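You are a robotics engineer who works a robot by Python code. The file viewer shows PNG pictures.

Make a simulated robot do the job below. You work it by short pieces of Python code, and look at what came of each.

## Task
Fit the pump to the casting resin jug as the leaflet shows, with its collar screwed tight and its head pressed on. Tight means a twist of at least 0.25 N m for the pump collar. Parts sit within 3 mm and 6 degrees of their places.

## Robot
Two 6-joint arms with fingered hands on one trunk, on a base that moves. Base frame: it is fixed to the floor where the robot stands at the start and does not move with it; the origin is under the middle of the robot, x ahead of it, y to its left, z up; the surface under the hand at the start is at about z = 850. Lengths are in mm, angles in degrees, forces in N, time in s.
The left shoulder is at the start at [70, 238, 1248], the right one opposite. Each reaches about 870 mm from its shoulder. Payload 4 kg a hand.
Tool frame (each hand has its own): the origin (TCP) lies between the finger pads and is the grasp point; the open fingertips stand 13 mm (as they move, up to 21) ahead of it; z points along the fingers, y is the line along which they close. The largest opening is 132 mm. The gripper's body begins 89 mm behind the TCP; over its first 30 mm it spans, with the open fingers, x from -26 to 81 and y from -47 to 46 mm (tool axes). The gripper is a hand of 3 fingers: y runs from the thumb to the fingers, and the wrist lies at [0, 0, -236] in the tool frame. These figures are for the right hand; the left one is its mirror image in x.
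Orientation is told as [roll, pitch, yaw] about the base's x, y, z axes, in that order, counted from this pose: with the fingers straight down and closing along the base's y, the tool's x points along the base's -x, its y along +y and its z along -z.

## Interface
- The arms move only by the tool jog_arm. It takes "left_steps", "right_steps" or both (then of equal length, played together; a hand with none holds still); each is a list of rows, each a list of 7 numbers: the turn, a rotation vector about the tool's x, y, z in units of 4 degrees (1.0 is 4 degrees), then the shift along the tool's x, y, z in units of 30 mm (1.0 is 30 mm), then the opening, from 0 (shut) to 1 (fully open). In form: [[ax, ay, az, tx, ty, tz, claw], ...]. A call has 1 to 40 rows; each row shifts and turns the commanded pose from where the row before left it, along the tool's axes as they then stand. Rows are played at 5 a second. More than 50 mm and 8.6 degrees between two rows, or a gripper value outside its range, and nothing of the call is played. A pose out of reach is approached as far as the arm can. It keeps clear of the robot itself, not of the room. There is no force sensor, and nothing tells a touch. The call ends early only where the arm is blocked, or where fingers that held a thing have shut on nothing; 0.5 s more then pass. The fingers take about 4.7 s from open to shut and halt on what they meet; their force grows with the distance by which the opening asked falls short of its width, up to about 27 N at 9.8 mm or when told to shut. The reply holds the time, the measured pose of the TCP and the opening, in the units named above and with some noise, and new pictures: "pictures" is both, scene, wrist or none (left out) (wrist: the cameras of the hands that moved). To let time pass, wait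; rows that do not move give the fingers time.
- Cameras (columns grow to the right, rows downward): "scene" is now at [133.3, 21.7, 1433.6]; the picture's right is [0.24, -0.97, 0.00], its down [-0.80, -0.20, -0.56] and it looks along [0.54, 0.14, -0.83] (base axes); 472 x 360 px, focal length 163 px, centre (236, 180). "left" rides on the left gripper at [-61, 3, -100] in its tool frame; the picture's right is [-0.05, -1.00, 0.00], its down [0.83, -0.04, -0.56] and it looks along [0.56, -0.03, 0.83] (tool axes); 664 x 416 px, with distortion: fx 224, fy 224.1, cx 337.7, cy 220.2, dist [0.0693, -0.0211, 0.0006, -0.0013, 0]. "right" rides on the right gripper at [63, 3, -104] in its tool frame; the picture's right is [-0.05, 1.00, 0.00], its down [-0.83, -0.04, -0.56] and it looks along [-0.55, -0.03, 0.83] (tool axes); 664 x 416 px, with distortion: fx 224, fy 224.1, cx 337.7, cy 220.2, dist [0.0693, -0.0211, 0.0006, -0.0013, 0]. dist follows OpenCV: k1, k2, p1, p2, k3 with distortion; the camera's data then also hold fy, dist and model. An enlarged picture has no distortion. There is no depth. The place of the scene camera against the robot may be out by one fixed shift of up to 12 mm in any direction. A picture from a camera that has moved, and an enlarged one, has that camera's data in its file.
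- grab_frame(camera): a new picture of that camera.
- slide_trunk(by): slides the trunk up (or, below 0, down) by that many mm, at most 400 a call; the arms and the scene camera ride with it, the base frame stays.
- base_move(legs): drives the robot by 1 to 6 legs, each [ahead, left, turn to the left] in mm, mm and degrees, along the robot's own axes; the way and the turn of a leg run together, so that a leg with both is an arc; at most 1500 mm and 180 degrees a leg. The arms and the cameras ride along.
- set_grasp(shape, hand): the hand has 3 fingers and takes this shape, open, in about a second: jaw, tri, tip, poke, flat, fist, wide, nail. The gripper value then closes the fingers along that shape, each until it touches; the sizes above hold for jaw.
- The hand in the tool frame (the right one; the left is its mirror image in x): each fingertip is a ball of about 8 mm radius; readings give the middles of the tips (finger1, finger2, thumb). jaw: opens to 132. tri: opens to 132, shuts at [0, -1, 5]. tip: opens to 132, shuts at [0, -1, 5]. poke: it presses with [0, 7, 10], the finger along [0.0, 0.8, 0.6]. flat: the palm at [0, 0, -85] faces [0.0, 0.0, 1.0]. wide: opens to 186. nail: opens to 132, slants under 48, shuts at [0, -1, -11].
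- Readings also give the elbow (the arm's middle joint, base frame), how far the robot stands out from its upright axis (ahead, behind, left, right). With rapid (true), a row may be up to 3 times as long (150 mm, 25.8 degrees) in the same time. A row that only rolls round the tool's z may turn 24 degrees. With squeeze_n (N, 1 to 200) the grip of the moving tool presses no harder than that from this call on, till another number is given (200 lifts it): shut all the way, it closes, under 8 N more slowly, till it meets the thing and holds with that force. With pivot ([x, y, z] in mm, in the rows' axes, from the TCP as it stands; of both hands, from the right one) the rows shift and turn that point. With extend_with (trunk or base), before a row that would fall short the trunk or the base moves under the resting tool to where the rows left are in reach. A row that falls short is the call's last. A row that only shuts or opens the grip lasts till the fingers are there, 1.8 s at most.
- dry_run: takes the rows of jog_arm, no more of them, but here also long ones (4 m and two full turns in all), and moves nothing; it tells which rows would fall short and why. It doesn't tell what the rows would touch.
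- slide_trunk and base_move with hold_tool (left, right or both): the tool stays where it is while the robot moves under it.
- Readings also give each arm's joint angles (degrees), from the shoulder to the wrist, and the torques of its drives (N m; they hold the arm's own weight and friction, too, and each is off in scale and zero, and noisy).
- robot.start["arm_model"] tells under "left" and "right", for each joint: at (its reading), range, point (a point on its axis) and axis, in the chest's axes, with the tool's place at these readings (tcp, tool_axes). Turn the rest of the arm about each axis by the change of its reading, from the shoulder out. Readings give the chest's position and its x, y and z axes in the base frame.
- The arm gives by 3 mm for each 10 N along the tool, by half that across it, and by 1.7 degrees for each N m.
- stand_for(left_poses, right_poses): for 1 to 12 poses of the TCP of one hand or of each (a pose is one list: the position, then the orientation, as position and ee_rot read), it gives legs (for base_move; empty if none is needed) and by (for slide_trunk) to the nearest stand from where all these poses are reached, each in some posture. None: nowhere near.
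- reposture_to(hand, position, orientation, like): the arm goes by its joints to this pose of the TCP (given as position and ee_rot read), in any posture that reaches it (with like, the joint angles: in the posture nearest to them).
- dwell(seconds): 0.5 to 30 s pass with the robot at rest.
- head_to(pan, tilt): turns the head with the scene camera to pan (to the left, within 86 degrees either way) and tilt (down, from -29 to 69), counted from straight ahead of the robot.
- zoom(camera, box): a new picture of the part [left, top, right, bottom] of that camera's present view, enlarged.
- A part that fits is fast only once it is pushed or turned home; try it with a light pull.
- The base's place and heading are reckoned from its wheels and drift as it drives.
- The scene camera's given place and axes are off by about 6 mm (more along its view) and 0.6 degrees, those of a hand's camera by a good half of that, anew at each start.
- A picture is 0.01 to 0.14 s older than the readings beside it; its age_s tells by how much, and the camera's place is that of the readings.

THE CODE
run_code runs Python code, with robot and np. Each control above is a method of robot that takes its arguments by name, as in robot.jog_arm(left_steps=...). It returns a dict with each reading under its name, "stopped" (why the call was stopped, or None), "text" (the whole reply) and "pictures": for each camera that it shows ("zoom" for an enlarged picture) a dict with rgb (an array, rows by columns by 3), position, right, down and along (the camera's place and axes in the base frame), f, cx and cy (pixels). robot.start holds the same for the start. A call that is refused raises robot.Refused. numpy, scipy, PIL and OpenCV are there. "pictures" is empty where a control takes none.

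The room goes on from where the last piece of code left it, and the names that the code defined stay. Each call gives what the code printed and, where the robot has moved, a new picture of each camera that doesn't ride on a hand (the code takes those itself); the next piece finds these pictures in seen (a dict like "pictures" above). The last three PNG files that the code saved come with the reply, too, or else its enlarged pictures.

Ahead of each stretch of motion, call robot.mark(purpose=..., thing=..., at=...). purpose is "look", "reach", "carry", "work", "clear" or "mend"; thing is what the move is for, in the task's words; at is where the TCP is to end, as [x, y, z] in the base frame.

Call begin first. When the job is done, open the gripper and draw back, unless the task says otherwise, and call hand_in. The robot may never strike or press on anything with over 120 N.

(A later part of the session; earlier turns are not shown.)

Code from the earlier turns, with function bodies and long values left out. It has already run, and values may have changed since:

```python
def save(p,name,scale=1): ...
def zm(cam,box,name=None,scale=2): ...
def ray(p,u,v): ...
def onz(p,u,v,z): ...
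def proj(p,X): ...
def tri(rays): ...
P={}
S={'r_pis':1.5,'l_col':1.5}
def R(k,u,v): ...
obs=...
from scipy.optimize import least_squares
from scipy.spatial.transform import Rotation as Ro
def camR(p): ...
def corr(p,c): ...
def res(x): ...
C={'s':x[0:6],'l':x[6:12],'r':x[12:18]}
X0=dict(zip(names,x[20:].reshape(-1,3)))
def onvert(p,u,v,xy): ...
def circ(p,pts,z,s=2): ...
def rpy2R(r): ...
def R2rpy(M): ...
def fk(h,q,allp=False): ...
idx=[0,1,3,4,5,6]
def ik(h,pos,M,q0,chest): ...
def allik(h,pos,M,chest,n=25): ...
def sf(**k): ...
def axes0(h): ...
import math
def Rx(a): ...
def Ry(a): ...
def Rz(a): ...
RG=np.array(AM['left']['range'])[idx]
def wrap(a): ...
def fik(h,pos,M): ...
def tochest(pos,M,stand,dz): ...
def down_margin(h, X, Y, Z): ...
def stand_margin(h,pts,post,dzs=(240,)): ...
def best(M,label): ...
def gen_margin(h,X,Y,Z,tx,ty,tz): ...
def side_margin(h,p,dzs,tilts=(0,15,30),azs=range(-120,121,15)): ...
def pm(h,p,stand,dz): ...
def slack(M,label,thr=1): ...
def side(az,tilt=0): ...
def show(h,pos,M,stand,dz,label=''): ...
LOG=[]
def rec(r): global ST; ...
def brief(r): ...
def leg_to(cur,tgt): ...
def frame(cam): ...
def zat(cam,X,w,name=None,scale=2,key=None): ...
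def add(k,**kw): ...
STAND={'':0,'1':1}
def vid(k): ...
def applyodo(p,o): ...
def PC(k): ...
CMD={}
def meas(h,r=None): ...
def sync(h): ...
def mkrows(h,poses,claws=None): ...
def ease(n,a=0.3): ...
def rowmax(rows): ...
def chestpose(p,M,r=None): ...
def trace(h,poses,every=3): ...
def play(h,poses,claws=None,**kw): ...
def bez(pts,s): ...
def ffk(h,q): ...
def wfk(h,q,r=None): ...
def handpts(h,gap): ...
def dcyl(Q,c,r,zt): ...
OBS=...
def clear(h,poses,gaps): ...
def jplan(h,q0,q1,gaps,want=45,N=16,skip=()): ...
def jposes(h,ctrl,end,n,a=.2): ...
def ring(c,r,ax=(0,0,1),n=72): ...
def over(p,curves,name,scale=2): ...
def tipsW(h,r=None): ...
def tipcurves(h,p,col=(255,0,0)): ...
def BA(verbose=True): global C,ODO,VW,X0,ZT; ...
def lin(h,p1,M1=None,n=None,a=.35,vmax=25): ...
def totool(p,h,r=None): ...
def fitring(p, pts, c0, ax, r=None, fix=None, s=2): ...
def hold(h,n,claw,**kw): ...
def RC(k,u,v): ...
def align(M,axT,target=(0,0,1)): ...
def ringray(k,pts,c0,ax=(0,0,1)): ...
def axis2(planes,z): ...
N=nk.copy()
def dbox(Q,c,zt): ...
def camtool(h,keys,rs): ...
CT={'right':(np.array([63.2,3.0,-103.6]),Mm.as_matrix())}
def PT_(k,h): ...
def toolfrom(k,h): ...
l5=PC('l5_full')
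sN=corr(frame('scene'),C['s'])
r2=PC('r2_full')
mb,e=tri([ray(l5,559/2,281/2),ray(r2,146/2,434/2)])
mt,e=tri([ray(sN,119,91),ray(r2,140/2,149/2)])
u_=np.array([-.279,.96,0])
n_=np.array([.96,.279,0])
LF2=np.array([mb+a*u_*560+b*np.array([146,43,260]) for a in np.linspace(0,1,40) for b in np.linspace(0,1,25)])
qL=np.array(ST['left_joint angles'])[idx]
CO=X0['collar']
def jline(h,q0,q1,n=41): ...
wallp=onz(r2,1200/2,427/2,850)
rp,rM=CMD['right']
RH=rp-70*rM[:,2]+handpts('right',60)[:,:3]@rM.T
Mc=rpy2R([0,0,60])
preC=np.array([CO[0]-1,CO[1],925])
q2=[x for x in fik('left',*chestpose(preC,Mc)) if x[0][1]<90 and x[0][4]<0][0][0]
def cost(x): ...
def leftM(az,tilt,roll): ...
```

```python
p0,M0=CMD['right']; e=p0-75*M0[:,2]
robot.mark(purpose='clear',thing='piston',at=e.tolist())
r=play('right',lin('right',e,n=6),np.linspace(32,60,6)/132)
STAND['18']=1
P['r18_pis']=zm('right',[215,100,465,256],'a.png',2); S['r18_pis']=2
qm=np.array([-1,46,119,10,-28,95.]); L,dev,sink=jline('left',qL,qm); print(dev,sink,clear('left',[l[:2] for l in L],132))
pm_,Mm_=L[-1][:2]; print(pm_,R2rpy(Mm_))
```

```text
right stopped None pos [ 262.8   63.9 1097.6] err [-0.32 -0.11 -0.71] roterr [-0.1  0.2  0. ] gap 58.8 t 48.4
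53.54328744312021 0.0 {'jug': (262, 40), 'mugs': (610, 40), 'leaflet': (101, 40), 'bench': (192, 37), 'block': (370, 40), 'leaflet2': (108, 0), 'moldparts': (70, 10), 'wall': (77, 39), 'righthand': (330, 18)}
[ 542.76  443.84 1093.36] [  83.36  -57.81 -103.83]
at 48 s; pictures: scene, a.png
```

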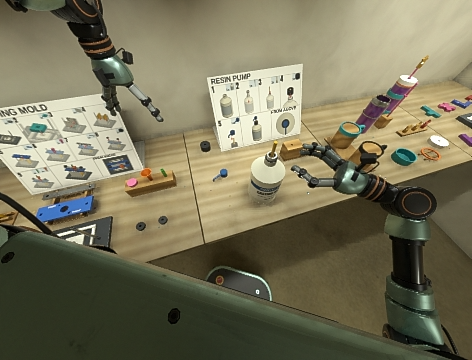

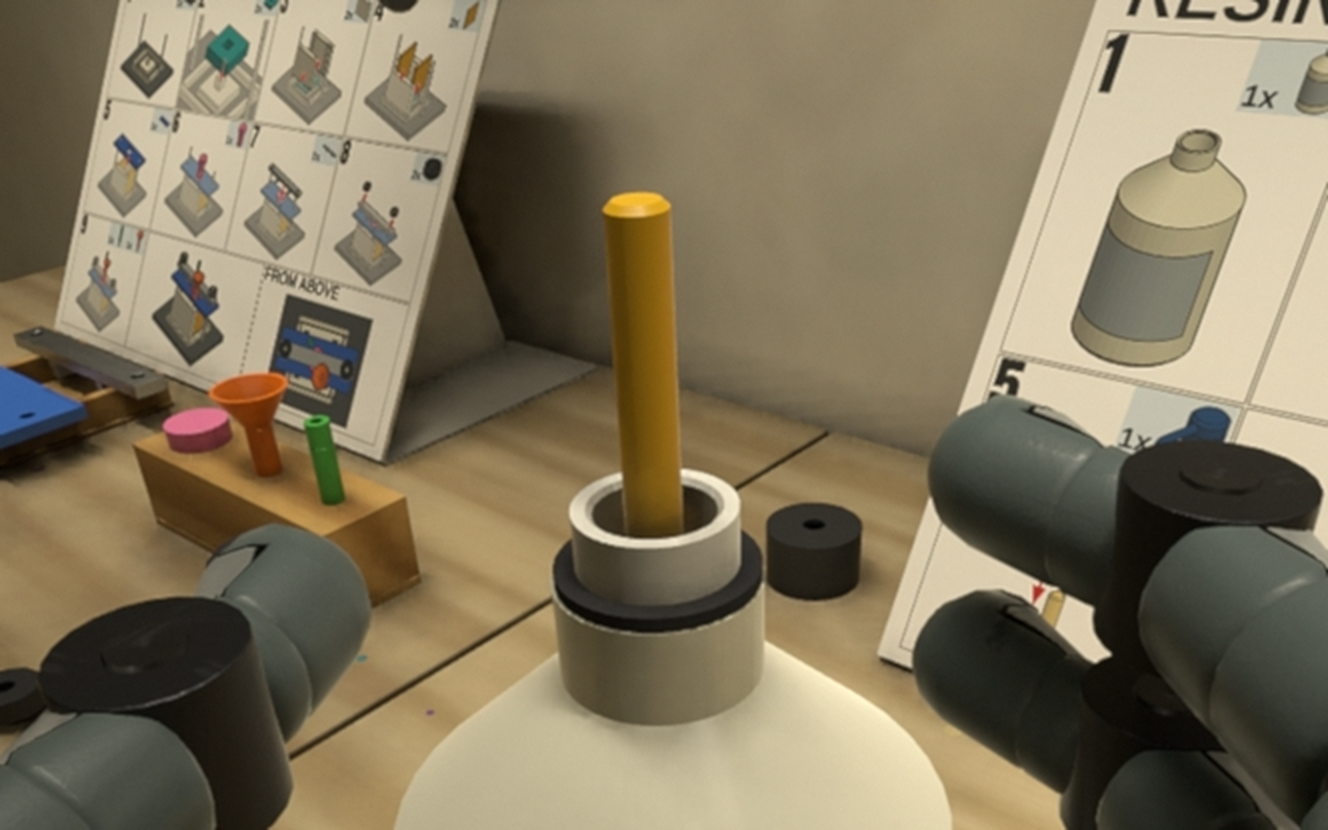

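```python
robot.mark(purpose='reach',thing='pump collar',at=[543,377,871])
like=[qm[0],qm[1],0,*qm[2:]]
try:
    r=rec(robot.reposture_to(hand='left',position=pm_.tolist(),orientation=R2rpy(Mm_).tolist(),like=[float(v) for v in like])); brief(r)
except robot.Refused as e: print('refused',e)
```

```text
t 54.5 stopped None base [-156.0, 263.0, -15.2] chest [-149.2, 260.1, 1247.7]
left [544.2, 443.6, 1092.6] [83.5, -58.0, -103.8] gap 131.8 q [-46.1, 133.4, 0.0, 119.5, 143.0, 64.3, 36.6] tq [12.08, 5.42, 0.1, -1.26, -0.27, 0.96, 0.1]
right [263.2, 64.1, 1097.7] [-44.1, 89.7, -166.1] gap 59.6 q [1.2, 24.0, 0.0, 123.6, 100.3, -63.2, 36.0] tq [9.14, 5.21, -0.85, 4.78, 0.79, 0.64, 0.12]
at 55 s; pictures: scene
```

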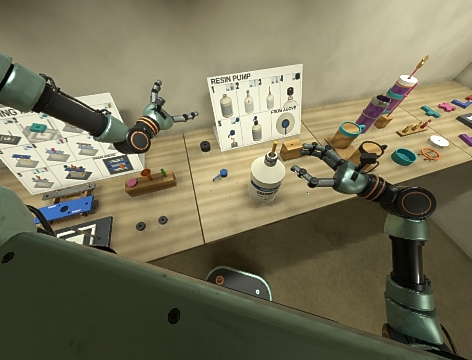

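```python
print(r['text'][-900:]); print([k for k in r if k not in robot.start])
qN=np.array(ST['left_joint angles'])[idx]
L,dev,sink=jline('left',qL,qN); print(dev,sink,clear('left',[l[:2] for l in L],132))
for q,m,el in fik('left',*chestpose(*meas('left'))): print(np.round(q),m.min())
a=zm('scene',[0,80,240,260],'a.png',2)
f0=LOG[-2]
```

```text
shape: jaw
left_fingertips: [[-12.4, 74.6, 5.3], [11.7, 74.0, 5.7], [-0.3, -75.2, 4.7]]
left_joint angles: [-46.1, 133.4, 0.0, 119.5, 143.0, 64.3, 36.6]
left_joint torques: [12.08, 5.42, 0.1, -1.26, -0.27, 0.96, 0.1]
left_elbow: [210.1, 651.2, 1379.7]
right_position: [263.2, 64.1, 1097.7]
right_ee_rot: [-44.1, 89.7, -166.1]
right_finger_gap: 59.6
right_shape: jaw
right_fingertips: [[12.7, 37.7, 6.3], [-12.8, 37.8, 5.7], [0.2, -39.4, 4.0]]
right_joint angles: [1.2, 24.0, 0.0, 123.6, 100.3, -63.2, 36.0]
right_joint torques: [9.14, 5.21, -0.85, 4.78, 0.79, 0.64, 0.12]
right_elbow: [-146.7, -122.6, 953.9]
trunk travel left (down, up): [-694.0, 246.0]
robot x, y, heading: [-156.0, 263.0, -15.2]
stands out: [644.0, 262.0, 549.0, 436.0]
chest position: [-149.2, 260.1, 1247.7]
chest axes: [[0.9649, -0.2625, -0.0022], [0.2625, 0.9649, -0.0003], [0.0022, -0.0003, 1.0]]
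head pan, tilt: [14.1, 55.8]
[]
233.57992878834926 0.0 {'jug': (166, 20), 'mugs': (551, 25), 'leaflet': (103, 40), 'bench': (197, 40), 'block': (336, 27), 'leaflet2': (108, 0), 'moldparts': (78, 40), 'wall': (80, 40), 'righthand': (193, 19)}
[ -1.  45. 119.  10. -28.  95.] 25.300658510834978
[  -1.   45.  119. -170.   28.  -85.] -5.929093983446023
[ -47.  135.  119.  -37.  -65. -142.] 12.423585760131004
[-47. 135. 119. 143.  65.  38.] 12.423585760131004
at 55 s; pictures: a.png
```

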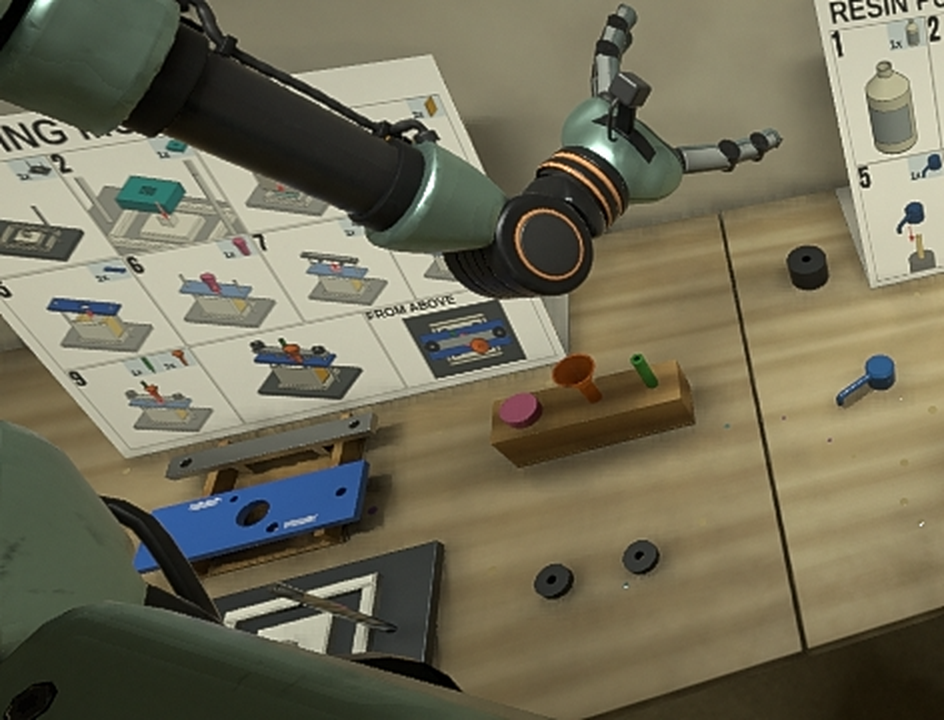

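```python
for qq in ([-1,45,119,10,-28,95],[3,42,120,18,-45,115],[8,36,120,20,-60,125],[14,28,118,18,-75,135],[22,20,110,15,-88,140]):
    qq=np.array(qq,float); L,dev,sink=jline('left',qN,qq); print(qq,L[-1][0],L[-1][1][:,2],round(dev),round(sink),{k:v for k,v in clear('left',[l[:2] for l in L],132).items() if v[0]<150})
    print('   ',[np.round(l[0]).astype(int).tolist() for l in L[::5]])
print('rod tops',tri([ray(l5,584/2,637/2),ray(corr(a,C['s']),272/2,583/2)]))
print('funnel',tri([ray(l5,667/2,403/2),ray(corr(a,C['s']),574/2,370/2)]))
sync('left'); print(robot.dry_run(left_steps=mkrows('left',[(preC,Mc)]))['text'])
```

```text
[ -1.  45. 119.  10. -28.  95.] [ 542.14  441.23 1091.17] [ 0.94 -0.33 -0.06] 80 7 {'leaflet': (99, 40), 'leaflet2': (143, 0), 'moldparts': (72, 34), 'wall': (79, 40)}
    [[540, 444, 1094], [523, 430, 1109], [501, 419, 1118], [481, 411, 1117], [471, 408, 1109], [474, 408, 1097], [490, 413, 1087], [516, 424, 1084], [542, 441, 1091]]
[  3.  42. 120.  18. -45. 115.] [ 542.86  445.9  1061.26] [ 0.93 -0.26 -0.27] 77 3 {'leaflet': (95, 40), 'leaflet2': (127, 40), 'moldparts': (71, 35), 'wall': (76, 40)}
    [[540, 444, 1094], [523, 430, 1103], [501, 419, 1107], [482, 412, 1103], [473, 409, 1090], [477, 410, 1075], [495, 417, 1063], [519, 429, 1058], [543, 446, 1061]]
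[  8.  36. 120.  20. -60. 125.] [ 538.95  440.18 1041.53] [ 0.88 -0.21 -0.42] 74 2 {'leaflet': (86, 40), 'leaflet2': (133, 39), 'moldparts': (64, 34), 'wall': (80, 0)}
    [[540, 444, 1094], [523, 432, 1101], [501, 421, 1102], [482, 413, 1094], [474, 411, 1078], [480, 412, 1060], [498, 418, 1046], [521, 428, 1040], [539, 440, 1042]]
[ 14.  28. 118.  18. -75. 135.] [ 535.19  431.08 1021.41] [ 0.81 -0.16 -0.57] 63 2 {'leaflet': (71, 40), 'bench': (126, 40), 'leaflet2': (135, 33), 'moldparts': (38, 40), 'wall': (80, 1)}
    [[540, 444, 1094], [524, 434, 1100], [502, 425, 1099], [484, 419, 1087], [479, 418, 1067], [488, 420, 1045], [507, 424, 1028], [526, 430, 1020], [535, 431, 1021]]
[ 22.  20. 110.  15. -88. 140.] [541.21 418.85 992.66] [ 0.68 -0.12 -0.73] 39 2 {'leaflet': (41, 40), 'bench': (94, 38), 'leaflet2': (112, 26), 'moldparts': (20, 40), 'wall': (78, 3)}
    [[540, 444, 1094], [530, 440, 1104], [514, 439, 1103], [503, 441, 1087], [504, 445, 1060], [516, 448, 1030], [534, 449, 1006], [546, 440, 992], [541, 419, 993]]
rod tops (array([127.26, 687.42, 983.49]), [2.6150312645170746, 2.6150312645171003])
funnel (array([334.52, 560.45, 945.68]), [0.2272867590369835, 0.22728675903689352])
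left hand would fall short: row 1 (row 1: joint 2, 4 at its end (1 is at the shoulder); short by 161.0 mm and 117.0 degrees; another posture of the arm reaches the last pose; with extend_with the robot looks for a place from which the rows are in reach)
left fingertips at the last pose, as now bent (base frame): [[483.0, 425.0, 921.0], [471.0, 404.0, 921.0], [605.0, 340.0, 921.0]]
at 55 s; pictures: scene
```

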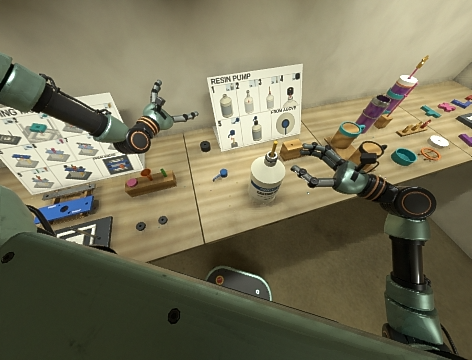

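```python
ac=corr(a,C['s'])
print(onz(l5,597/2,548/2,858),onz(l5,501/2,590/2,858),onz(ac,388/2,627/2,858))
b1=onz(l5,597/2,548/2,858); print(onvert(l5,584/2,637/2,b1[:2])[0],onvert(ac,272/2,583/2,b1[:2])[0])
for qq in ([20,22,113,10,-84,138],[30,18,100,8,-92,142],[36,14,88,8,-98,148]):
    L,dev,sink=jline('left',qN,np.array(qq,float)); print(qq,L[-1][0],round(dev),round(sink),{k:v for k,v in clear('left',[l[:2] for l in L],132).items() if v[0]<150})
    print([np.round(l[2]).astype(int).tolist() for l in L[20::4]])
print(wfk('left',q2)[2])
```

```text
[113.1  696.92 858.  ] [ 67.7  837.01 858.  ] [128.92 699.22 858.  ]
[111.3  692.99 970.42] [127.82 692.19 982.42]
[20, 22, 113, 10, -84, 138] [ 548.56  443.07 1012.65] 49 2 {'leaflet': (57, 40), 'bench': (118, 39), 'leaflet2': (114, 30), 'moldparts': (39, 40), 'wall': (76, 32)}
[[73, 770, 1175], [70, 751, 1118], [76, 718, 1066], [91, 673, 1024], [111, 617, 994], [134, 554, 979]]
[30, 18, 100, 8, -92, 142] [573.94 445.56 994.26] 53 4 {'leaflet': (48, 40), 'bench': (97, 37), 'leaflet2': (74, 26), 'moldparts': (49, 40), 'wall': (33, 28)}
[[77, 767, 1165], [81, 742, 1108], [96, 703, 1059], [120, 651, 1022], [148, 589, 1002], [175, 521, 999]]
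[36, 14, 88, 8, -98, 148] [572.7  425.24 955.27] 110 8 {'leaflet': (36, 40), 'bench': (54, 36), 'leaflet2': (42, 22), 'moldparts': (41, 40), 'wall': (9, 26)}
[[79, 763, 1156], [88, 734, 1098], [109, 690, 1051], [138, 632, 1020], [169, 565, 1007], [197, 492, 1014]]
[ 244.89  435.48 1073.38]
at 55 s; pictures: none, as the robot has not moved
```

```python
show('left',[543,377,871],rpy2R([0,0,64]),(-156,263,-15.2),90,'pick')
r=rec(robot.slide_trunk(by=90)); brief(r)
qN=np.array(ST['left_joint angles'])[idx]
def armclear(L):
    out=1e9
    for p,M,el,w in L:
        Q=el+np.outer(np.linspace(0,1,8),w-el)
        out=min(out,min(dcyl(Q,(120,695),8,985).min(),dcyl(Q,(75,837),8,985).min(),dcyl(Q,(335,560),25,950).min())-65)
    return out
for qq in ([20,22,100,8,-80,138],[22,16,92,5,-84,142],[26,12,80,5,-88,148]):
    L,dev,sink=jline('left',qN,np.array(qq,float)); print(qq,L[-1][0],round(dev),round(sink),armclear(L),{k:v for k,v in clear('left',[l[:2] for l in L],132).items() if v[0]<150})
    print('   ',[np.round(l[0]).astype(int).tolist() for l in L[::5]])
```

```text
pick [([49, 5, 39, 4, -87, 165], 7, [326, 267, -188])]
t 56.2 stopped None base [-156.0, 263.0, -15.2] chest [-149.3, 260.8, 1337.4]
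left [543.2, 443.0, 1183.0] [83.3, -57.9, -103.8] gap 131.8 q [-46.1, 133.3, 0.0, 119.5, 142.9, 64.2, 36.5] tq [12.07, 5.09, 0.2, -1.01, -0.18, 0.84, 0.07]
right [263.2, 65.3, 1187.7] [-54.5, 89.7, -176.3] gap 59.8 q [1.3, 23.8, 0.0, 123.6, 100.1, -63.3, 36.1] tq [9.22, 5.93, -0.52, 5.22, 0.77, 0.73, 0.11]
[20, 22, 100, 8, -80, 138] [ 567.33  480.39 1023.06] 40 0 53.8232431672307 {'leaflet': (79, 40), 'bench': (135, 40), 'leaflet2': (65, 31), 'moldparts': (70, 40), 'wall': (39, 30)}
    [[540, 445, 1183], [536, 447, 1199], [528, 455, 1198], [524, 470, 1179], [531, 487, 1145], [546, 502, 1104], [563, 511, 1065], [573, 505, 1036], [567, 480, 1023]]
[22, 16, 92, 5, -84, 142] [552.83 458.74 964.03] 83 0 52.36088465791315 {'leaflet': (64, 40), 'bench': (78, 39), 'leaflet2': (39, 27), 'moldparts': (28, 40), 'wall': (31, 27)}
    [[540, 445, 1183], [542, 454, 1201], [537, 472, 1198], [537, 495, 1171], [546, 517, 1126], [559, 532, 1072], [569, 532, 1019], [569, 508, 979], [553, 459, 964]]
[26, 12, 80, 5, -88, 148] [534.15 437.32 905.68] 143 1 53.86857149621645 {'leaflet': (57, 40), 'bench': (22, 38), 'leaflet2': (1, 23), 'moldparts': (4, 40), 'wall': (9, 23)}
    [[540, 445, 1183], [550, 465, 1206], [554, 496, 1203], [559, 533, 1170], [567, 564, 1112], [575, 579, 1041], [575, 564, 970], [563, 514, 919], [534, 437, 906]]
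at 56 s; pictures: scene
```

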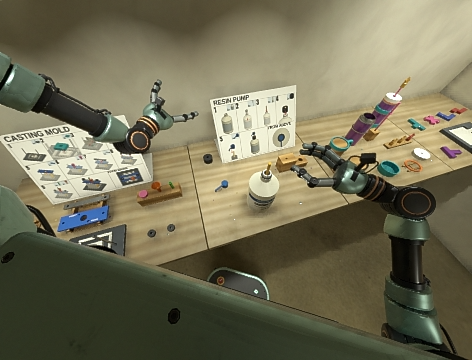

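```python
qm=np.array([19,20,110,8,-83,136.]); L,dev,sink=jline('left',qN,qm); cl=clear('left',[l[:2] for l in L],132); print(dev,sink,armclear(L),cl)
pm_,Mm_=L[-1][:2]; print(pm_)
assert min(v[0] for v in cl.values())>55 and armclear(L)>40
like=[qm[0],qm[1],0,*qm[2:]]
try:
    r=rec(robot.reposture_to(hand='left',position=pm_.tolist(),orientation=R2rpy(Mm_).tolist(),like=[float(v) for v in like])); brief(r)
    STAND['19']=1
    P['l19_full']=frame('left'); S['l19_full']=2; save(P['l19_full'],'a.png',2)
    zat('left',CO,130,'b.png',2,'l19_col')
except robot.Refused as e: print('refused',e)
```

```text
41.69883167841246 0.7001740196212722 52.041334407997226 {'jug': (274, 22), 'mugs': (611, 40), 'leaflet': (72, 40), 'bench': (180, 39), 'block': (387, 40), 'leaflet2': (116, 30), 'moldparts': (85, 40), 'wall': (71, 32), 'righthand': (326, 40)}
[ 549.14  443.98 1072.03]
t 61.6 stopped None base [-156.0, 263.0, -15.2] chest [-149.8, 259.4, 1339.1]
left [548.8, 444.2, 1071.9] [-27.3, -40.2, 36.7] gap 131.8 q [18.4, 20.6, 0.0, 110.7, 8.5, -82.9, 136.3] tq [10.87, 3.61, 0.14, 5.45, -0.24, 0.83, 0.07]
right [262.0, 64.0, 1187.3] [-46.2, 89.7, -168.0] gap 59.8 q [1.2, 24.0, 0.0, 123.6, 100.3, -63.2, 35.9] tq [9.18, 5.43, -0.78, 4.46, 0.77, 0.63, 0.12]
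at 62 s; pictures: scene, a.png, b.png
```

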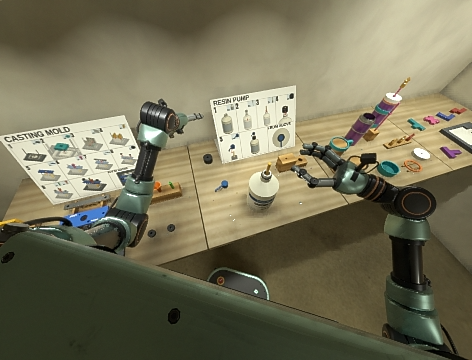

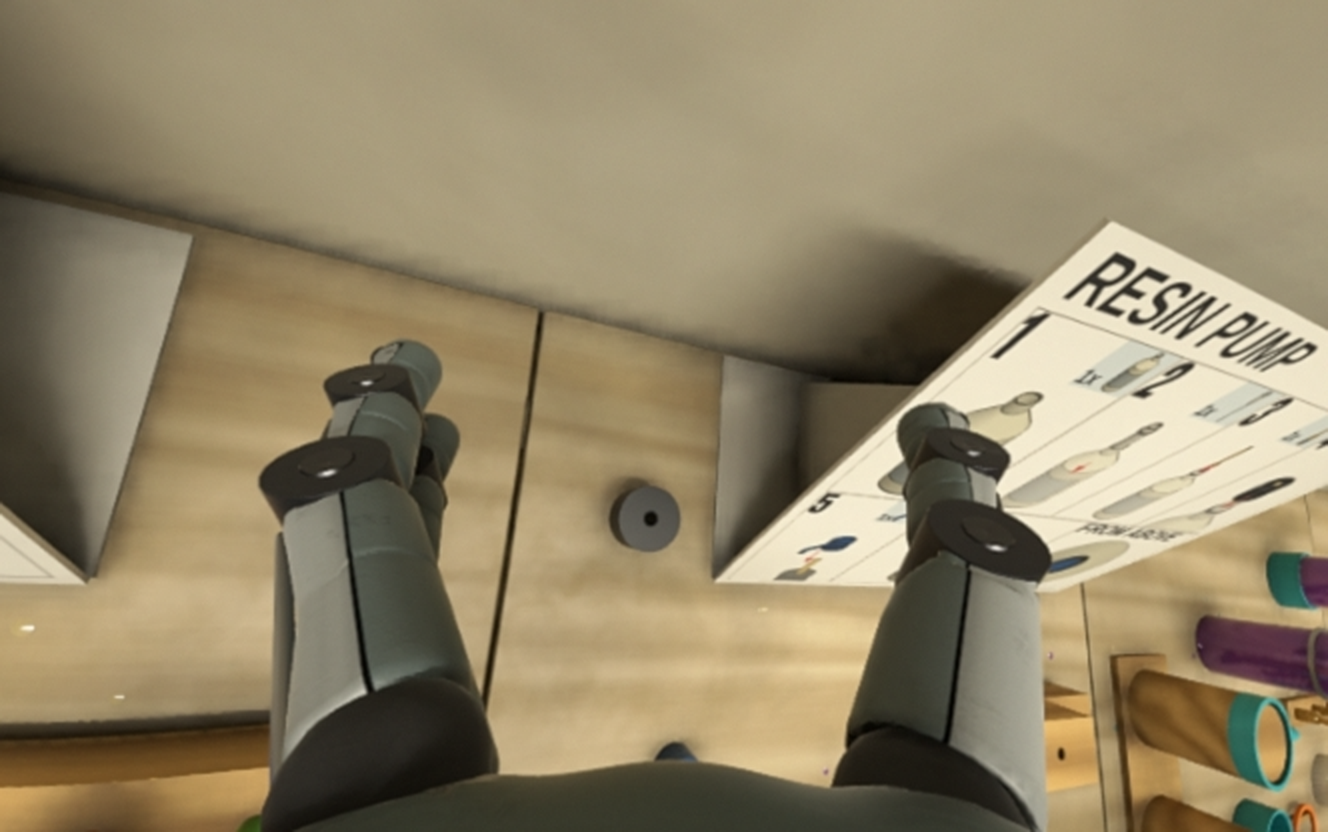

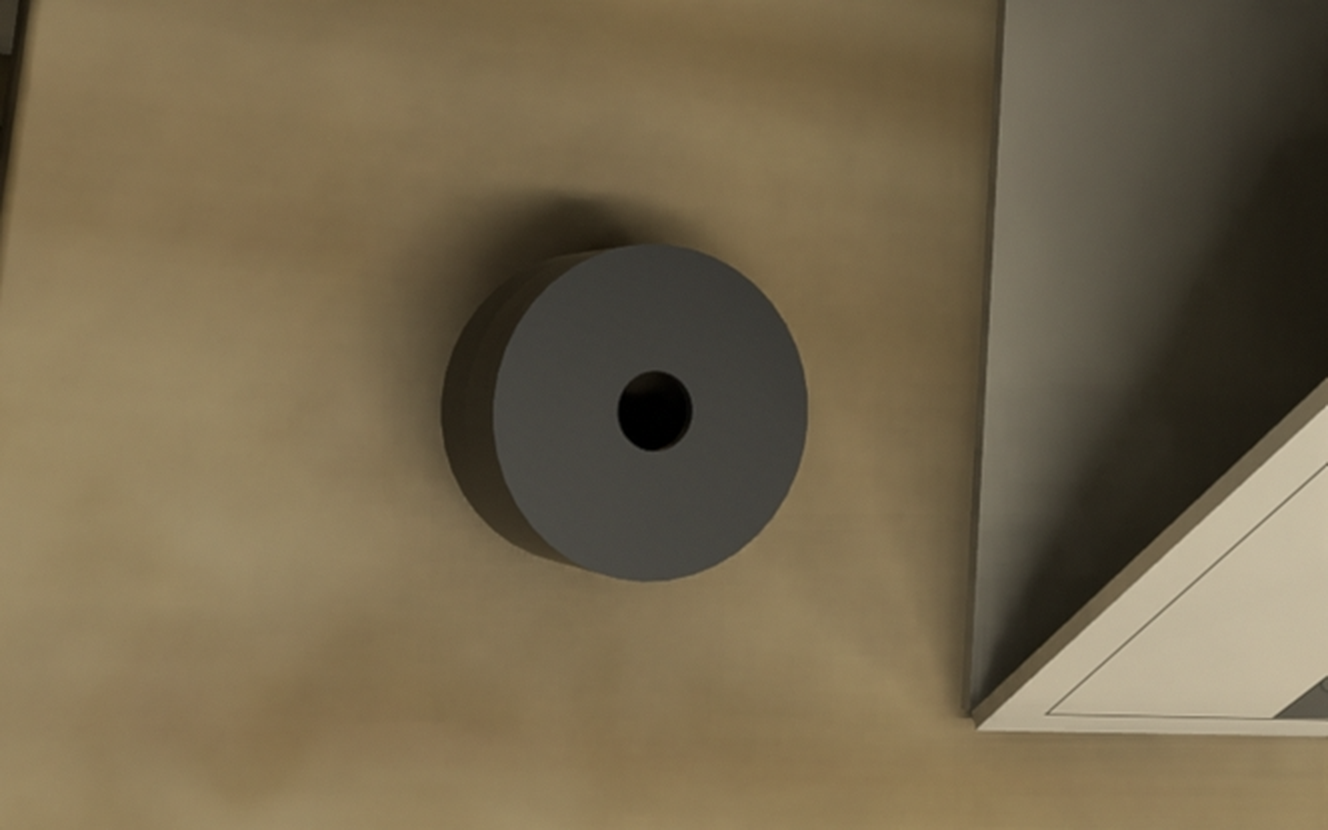

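```python
add('l19_col',collar=(655,411),leaf=(977,730)); add('r18_pis',collar=(814,524),leaf=(879,655),stem=(636,198)); add('r9_pump',collar=(772,228),leaf=(834,386),d_p3=(295,513))
add('r17_pis',stem=(635,59)); add('s17_pis',stem=(504,214))
add('l19_full',hole=(1061,753),leaftl=(1113,222)); add('r2_full',leaftl=(433,138))
add('l5_full',head=(1031,211),d_p3=(929,323))
BA(); CO=X0['collar']; print(CO,X0['head'],X0['leaf'],X0['leaftl'],X0['stem'])
print(fitring(PC('l19_col'),[(494,412),(650,244),(808,412),(650,581)],CO,[0,0,1]))
LF=np.array([X0['leaf']+a_*np.array([125,-403,0])+b*(X0['leaftl']-X0['leaf']) for a_ in np.linspace(0,1,40) for b in np.linspace(0,1,50)])
sync('left'); p0,M0=CMD['left']; Mc=rpy2R([0,0,64]); preC=np.r_[CO[:2],CO[2]+28]-Mc@[0,1.2,0]
rv=Ro.from_matrix(Mc@M0.T).as_rotvec(); n=15
poses=[(bez([p0,p0+[0,-15,-60],preC+[-5,10,45],preC],s),Ro.from_rotvec(rv*min(1,s*1.05)).as_matrix()@M0) for s in ease(n)]
claws=np.interp(np.arange(n),[-1,12],[132,60])/132
print(clear('left',poses,np.r_[132,132,claws[:-2]*132])); trace('left',poses,4)
rows=mkrows('left',poses,claws); print(rowmax(rows)); print(robot.dry_run(left_steps=rows)['text'])
```

```text
cost 5533.851971761516 C {'s': array([ 9.55,  3.78, 16.49, -0.41, -0.32, -0.92]), 'l': array([  7.14,   8.59, -13.41,   0.84,  -1.48,  -0.63]), 'r': array([ 3.87, -2.48,  2.63,  0.62, -0.55,  1.1 ])} zt 854.5745104647713 zb 927.9890154322028 odo {0: array([-4.83, -9.68,  1.05])}
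{'l19_col': {'leaf': 1.0}, 'l19_full': {'hole': 1.0}, 'l5_full': {'head': 10.9, 'd_p3': 12.5}, 'l_blk': {'d_teal2': 1.5, 'd_tan2': 1.3}, 'l_col': {'collar': 2.0, 'head': 10.3, 'd_p3': 12.1, 'leaf': 1.0}, 'l_jug': {'neck': 1.1}, 'r1_pump': {'b_bl': 1.0, 'b_fl': 1.3, 'c_fr': 1.2, 'c_br': 1.6, 'd_purple2': 1.9, 'hole': 1.2, 'ptop': 1.0}, 'r2_blk': {'d_teal': 0.9}, 'r2_full': {'collar': 3.2, 'leaftl': 1.0}, 'r9_pump': {'collar': 4.7, 'd_p3': 7.5, 'leaf': 2.2}, 'r_pis': {'b_bl': 0.9, 'd_teal2': 1.1, 'd_tan2': 1.0}, 's1_jug': {'neck': 3.5}, 's1_pump': {'b_fl': 0.9, 'd_purple2': 1.0}, 's2_pump': {'th_2': 1.0}, 's_col': {'collar': 6.0, 'head': 3.9, 'd_p3': 10.7, 'leaf': 4.8}, 's_neck': {'neck': 2.5}, 's_pump': {'d_teal': 2.1, 'b_fl': 1.4, 'b_fr': 1.0, 'c_fr': 1.5, 'c_br': 1.4, 'd_purple2': 3.4, 'ptop': 1.0}}
[531.36 372.63 891.24] [381.45 283.81 866.6 ] [508.07 298.14 866.89] [ 651.25  338.08 1117.91] [ 306.43  129.18 1120.75]
(array([532.1 , 372.94, 891.24]), 22.64282435408631)
{'jug': (237, 13), 'mugs': (561, 13), 'leaflet': (19, 11), 'bench': (59, 14), 'block': (317, 14), 'leaflet2': (138, 0), 'moldparts': (39, 6), 'wall': (94, 12), 'righthand': (301, 8)}
0 [ 549.  444. 1070.] [ 19.  20. 110.   8. -82. 136.] margin 33 step 1
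4 [ 545.  427. 1027.] [ 24.  13. 100.   2. -92. 142.] margin 23 step 4
8 [535. 394. 969.] [  34.    6.   80.   -1. -100.  155.] margin 15 step 6
12 [532. 374. 925.] [  45.    6.   55.    4. -100.  166.] margin 6 step 5
14 [532. 372. 919.] [ 45.   5.  54.   4. -99. 166.] margin 6 step 0
min margin 6.0203555638709645
(np.float64(5.962525352253154), np.float64(17.40126698994135))
every row is in reach
left fingertips at the last pose, as now bent (base frame): [[471.0, 415.0, 915.0], [460.0, 393.0, 915.0], [600.0, 339.0, 915.0]]
at 62 s; pictures: scene
```

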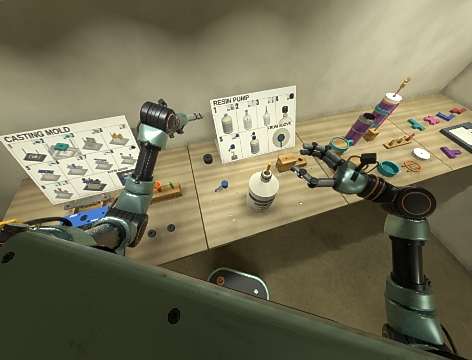

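```python
obs['d_p5']=[o for o in obs['d_p3'] if o[0] in('l5_full','r9_pump')]; obs['d_p3']=[o for o in obs['d_p3'] if o[0] not in('l5_full','r9_pump')]
add('l5_full',d_p3=(868,305))
BA(); CO=X0['collar']; print(CO,X0['head'],X0['leaf'],X0['leaftl'],X0['stem'])
print(fitring(PC('l19_col'),[(494,412),(650,244),(808,412),(650,581)],CO,[0,0,1]))
LF=np.array([X0['leaf']+a_*np.array([125,-403,0])+b*(X0['leaftl']-X0['leaf']) for a_ in np.linspace(0,1,40) for b in np.linspace(0,1,50)])
preC=np.r_[CO[:2],CO[2]+28]-Mc@[0,1.2,0]
poses=[(bez([p0,p0+[0,-15,-60],preC+[-5,10,45],preC],s),Ro.from_rotvec(rv*min(1,s*1.05)).as_matrix()@M0) for s in ease(n)]
print(clear('left',poses,np.r_[132,132,claws[:-2]*132]))
rows=mkrows('left',poses,claws); print(rowmax(rows)); print(robot.dry_run(left_steps=rows)['text'])
p=PC('l19_full'); over(p,tipcurves('left',p),'a.png')
```

```text
cost 64.198137094329 C {'s': array([ 1.74,  1.36,  8.12, -0.83,  0.11, -0.44]), 'l': array([ -1.14,  -2.67, -12.59,   0.  ,  -0.12,  -0.14]), 'r': array([ 0.52, -0.61, -3.34,  0.24,  0.32, -0.03])} zt 849.3267379676155 zb 923.685672795502 odo {0: array([ 1.  , -4.93, -0.13])}
{'s_col': {'leaf': 0.9}}
[543.45 378.03 878.7 ] [389.61 286.85 872.61] [518.96 300.51 853.69] [ 661.57  344.95 1116.01] [ 305.32  131.14 1118.91]
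(array([543.68, 377.88, 878.7 ]), 23.50705798439343)
{'jug': (246, 9), 'mugs': (566, 13), 'leaflet': (19, 10), 'bench': (47, 14), 'block': (323, 14), 'leaflet2': (138, 0), 'moldparts': (41, 6), 'wall': (81, 12), 'righthand': (306, 7)}
(np.float64(5.962525352253154), np.float64(18.340683130570902))
every row is in reach
left fingertips at the last pose, as now bent (base frame): [[483.0, 420.0, 902.0], [472.0, 398.0, 902.0], [612.0, 345.0, 902.0]]
at 62 s; pictures: scene, a.png
```

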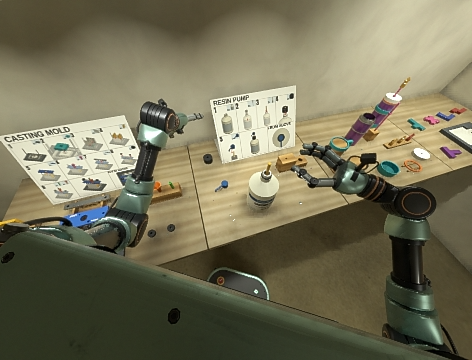

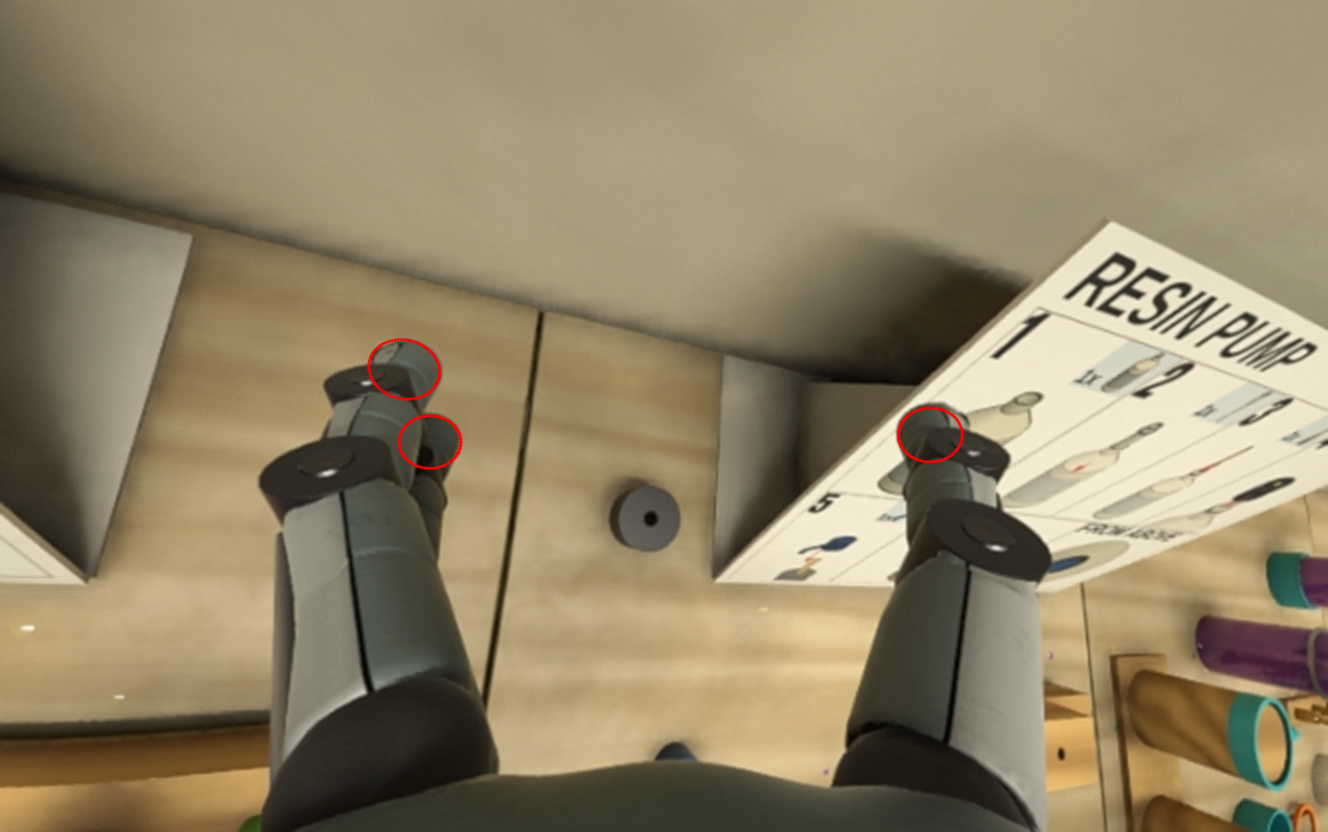

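```python
r=play('left',poses,claws); print(r['left_fingertips'],r['left_joint angles'])
STAND['20']=1
cur=[(ring(CO,23.5),(0,255,0)),(ring(CO,5.7),(0,255,0)),(ring([CO[0],CO[1],ZT],23.5),(0,255,255))]
zat('left',CO+[0,0,5],260,None,2,'l20_col'); p=PC('l20_col'); over(p,tipcurves('left',p)+cur,'a.png')
zat('right',CO+[0,0,5],70,None,2,'r20_col'); p=PC('r20_col'); over(p,tipcurves('left',p)+cur,'b.png')
zat('scene',CO+[0,0,5],36,None,2,'s20_col'); p=PC('s20_col'); over(p,tipcurves('left',p)+cur,'c.png')
```

```text
left stopped None pos [544.4 377.3 905.8] err [-0.12 -0.21 -0.9 ] roterr [ 0.13  0.49 -0.  ] gap 58.9 t 65.2
[[-12.5, 37.5, 4.9], [12.0, 36.0, 5.0], [-0.2, -37.8, 4.1]] [47.6, 6.0, 0.0, 47.5, 3.9, -95.6, 165.3]
at 65 s; pictures: scene, a.png, b.png, c.png
```

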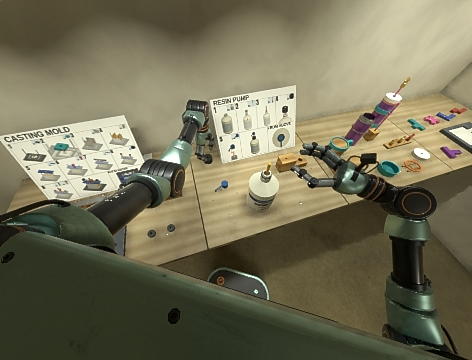

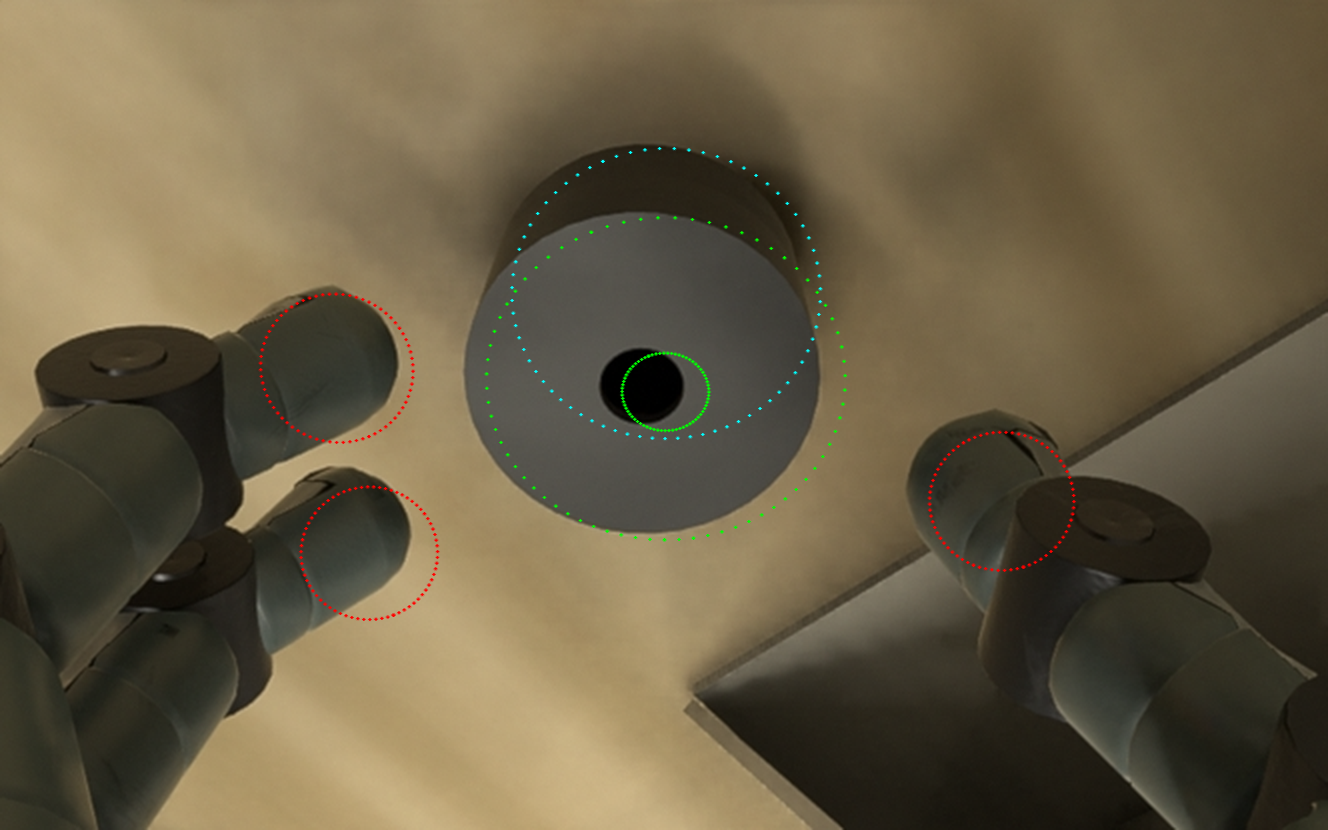

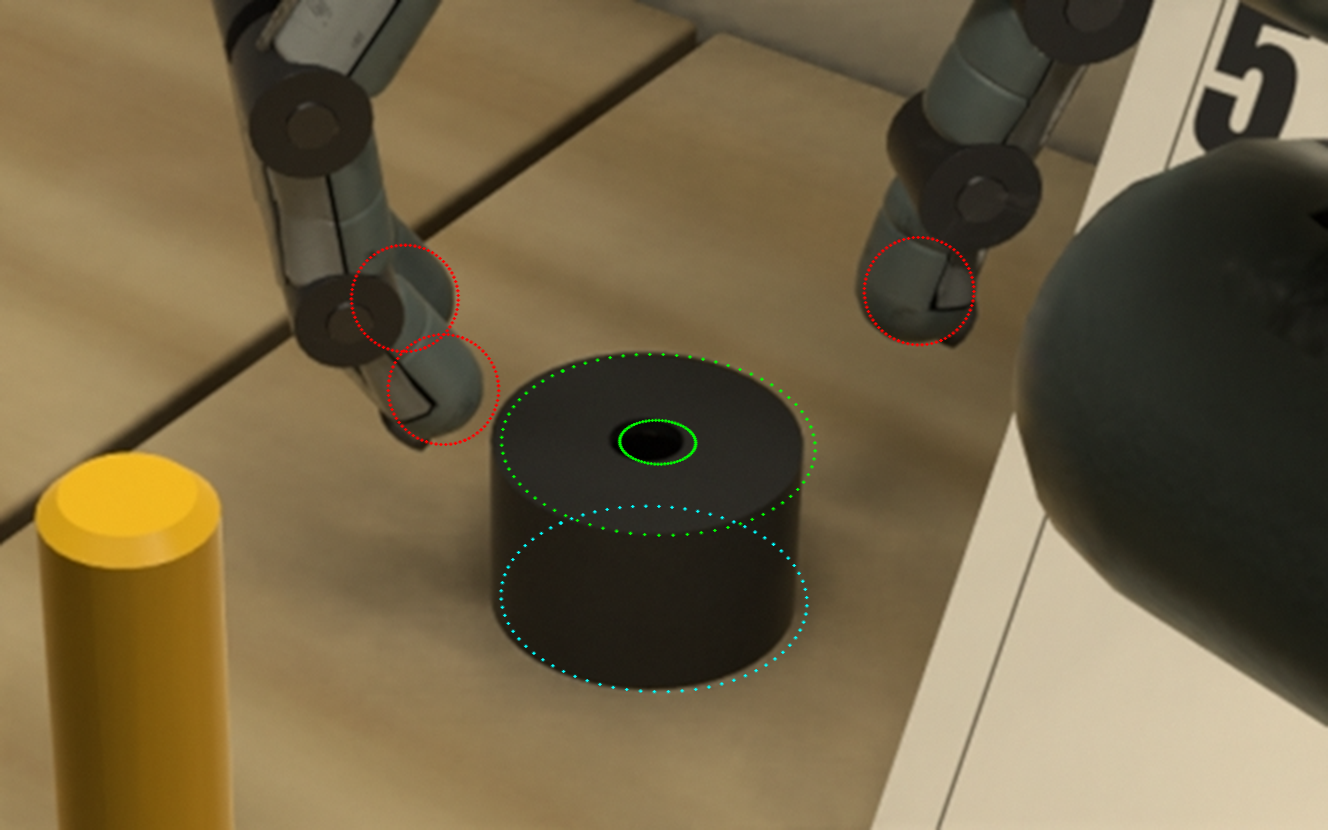

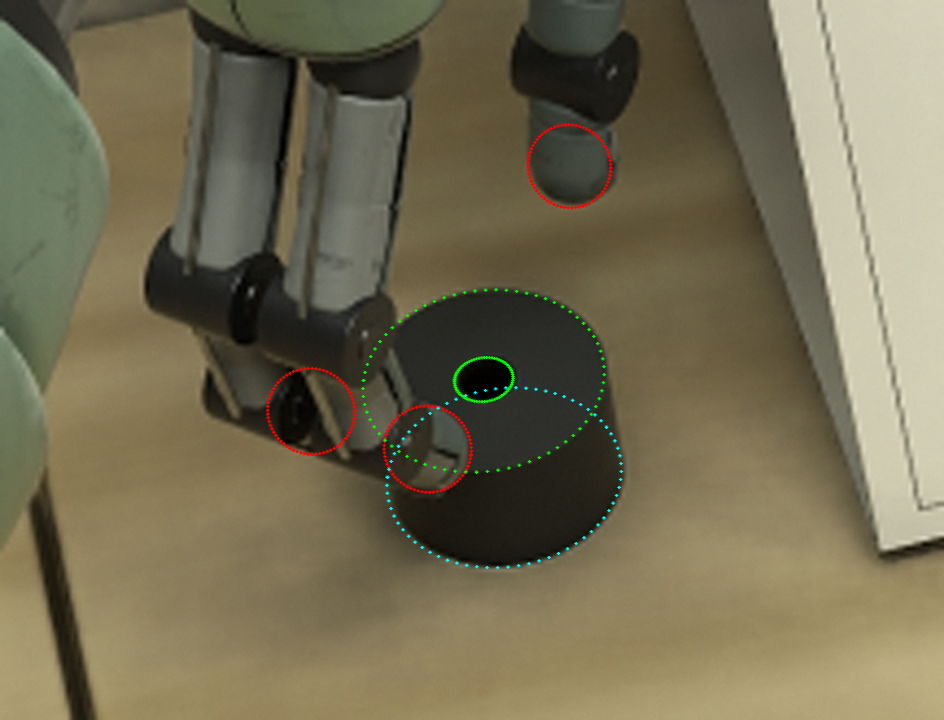

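```python
ks=['l_jug','l5_full','l19_full','l20_col']; rs=[robot.start,LOG[4],LOG[-2],LOG[-1]]
ps,Ms=camtool('left',ks,rs); print(ps); Ml=Ro.from_matrix(Ms).mean().as_matrix(); print(Ml.T.round(4).tolist())
CT['left']=(np.array([-61.,2.8,-99.7]),Ml)
pt=PT_('l20_col','left')
print(fitring(pt,[(465,372),(640,211),(820,372),(643,534)],[0,0,27],[0,0,1]),fitring(pt,[(465,372),(640,211),(820,372),(643,534)],[0,0,27],[0,0,1],23.3))
for nm,(u,v),z in (('f1',(325,360),5),('f2',(346,533),5),('th',(985,486),4)):
    o,d=ray(pt,u/2,v/2); print(nm,o+d*(z-o[2])/d[2])
t,M=meas('left'); print(M.T@(CO-t))
```

```text
[[ -61.27    2.3   -98.79]
 [ -59.53    3.2  -100.11]
 [ -60.78    1.75 -100.01]
 [ -60.51    4.43  -99.67]]
[[-0.0522, -0.9986, 0.0007], [0.8305, -0.0438, -0.5553], [0.5546, -0.0284, 0.8316]]
(array([-1.17,  2.41, 27.  ]), 23.31019081642436) (array([-1.2 ,  2.41, 26.94]), 23.3)
f1 [-13.65  37.28   5.  ]
f2 [ 9.07 37.13  5.  ]
th [ -2.29 -37.19   4.  ]
[-0.29  0.94 27.11]
at 65 s; pictures: none, as the robot has not moved
```

```python
p0,M0=CMD['left']; g=p0+M0@[0,0.6,0]+[0,0,-34.5]
poses=lin('left',g,n=6)+[(g,M0)]*4
r=play('left',poses,np.array([60,60,60,57,54,51,46,41,37,37])/132,squeeze_n=200); print(r['left_fingertips'],r['left_joint angles'])
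STAND['21']=1
P['l21_col']=zm('left',[208,130,468,292],'a.png',2); S['l21_col']=2
zat('right',CO+[0,0,5],70,'b.png',2,'r21_col')
```

```text
left stopped None pos [544.1 377.4 872.9] err [ 0.11 -0.37  0.7 ] roterr [0.35 0.5  0.2 ] gap 40.2 t 68.4
[[-12.3, 28.2, 4.8], [11.7, 27.7, 4.4], [-0.6, -28.2, 4.1]] [48.0, 5.7, 0.0, 40.6, 3.7, -89.0, 165.0]
at 68 s; pictures: scene, a.png, b.png
```

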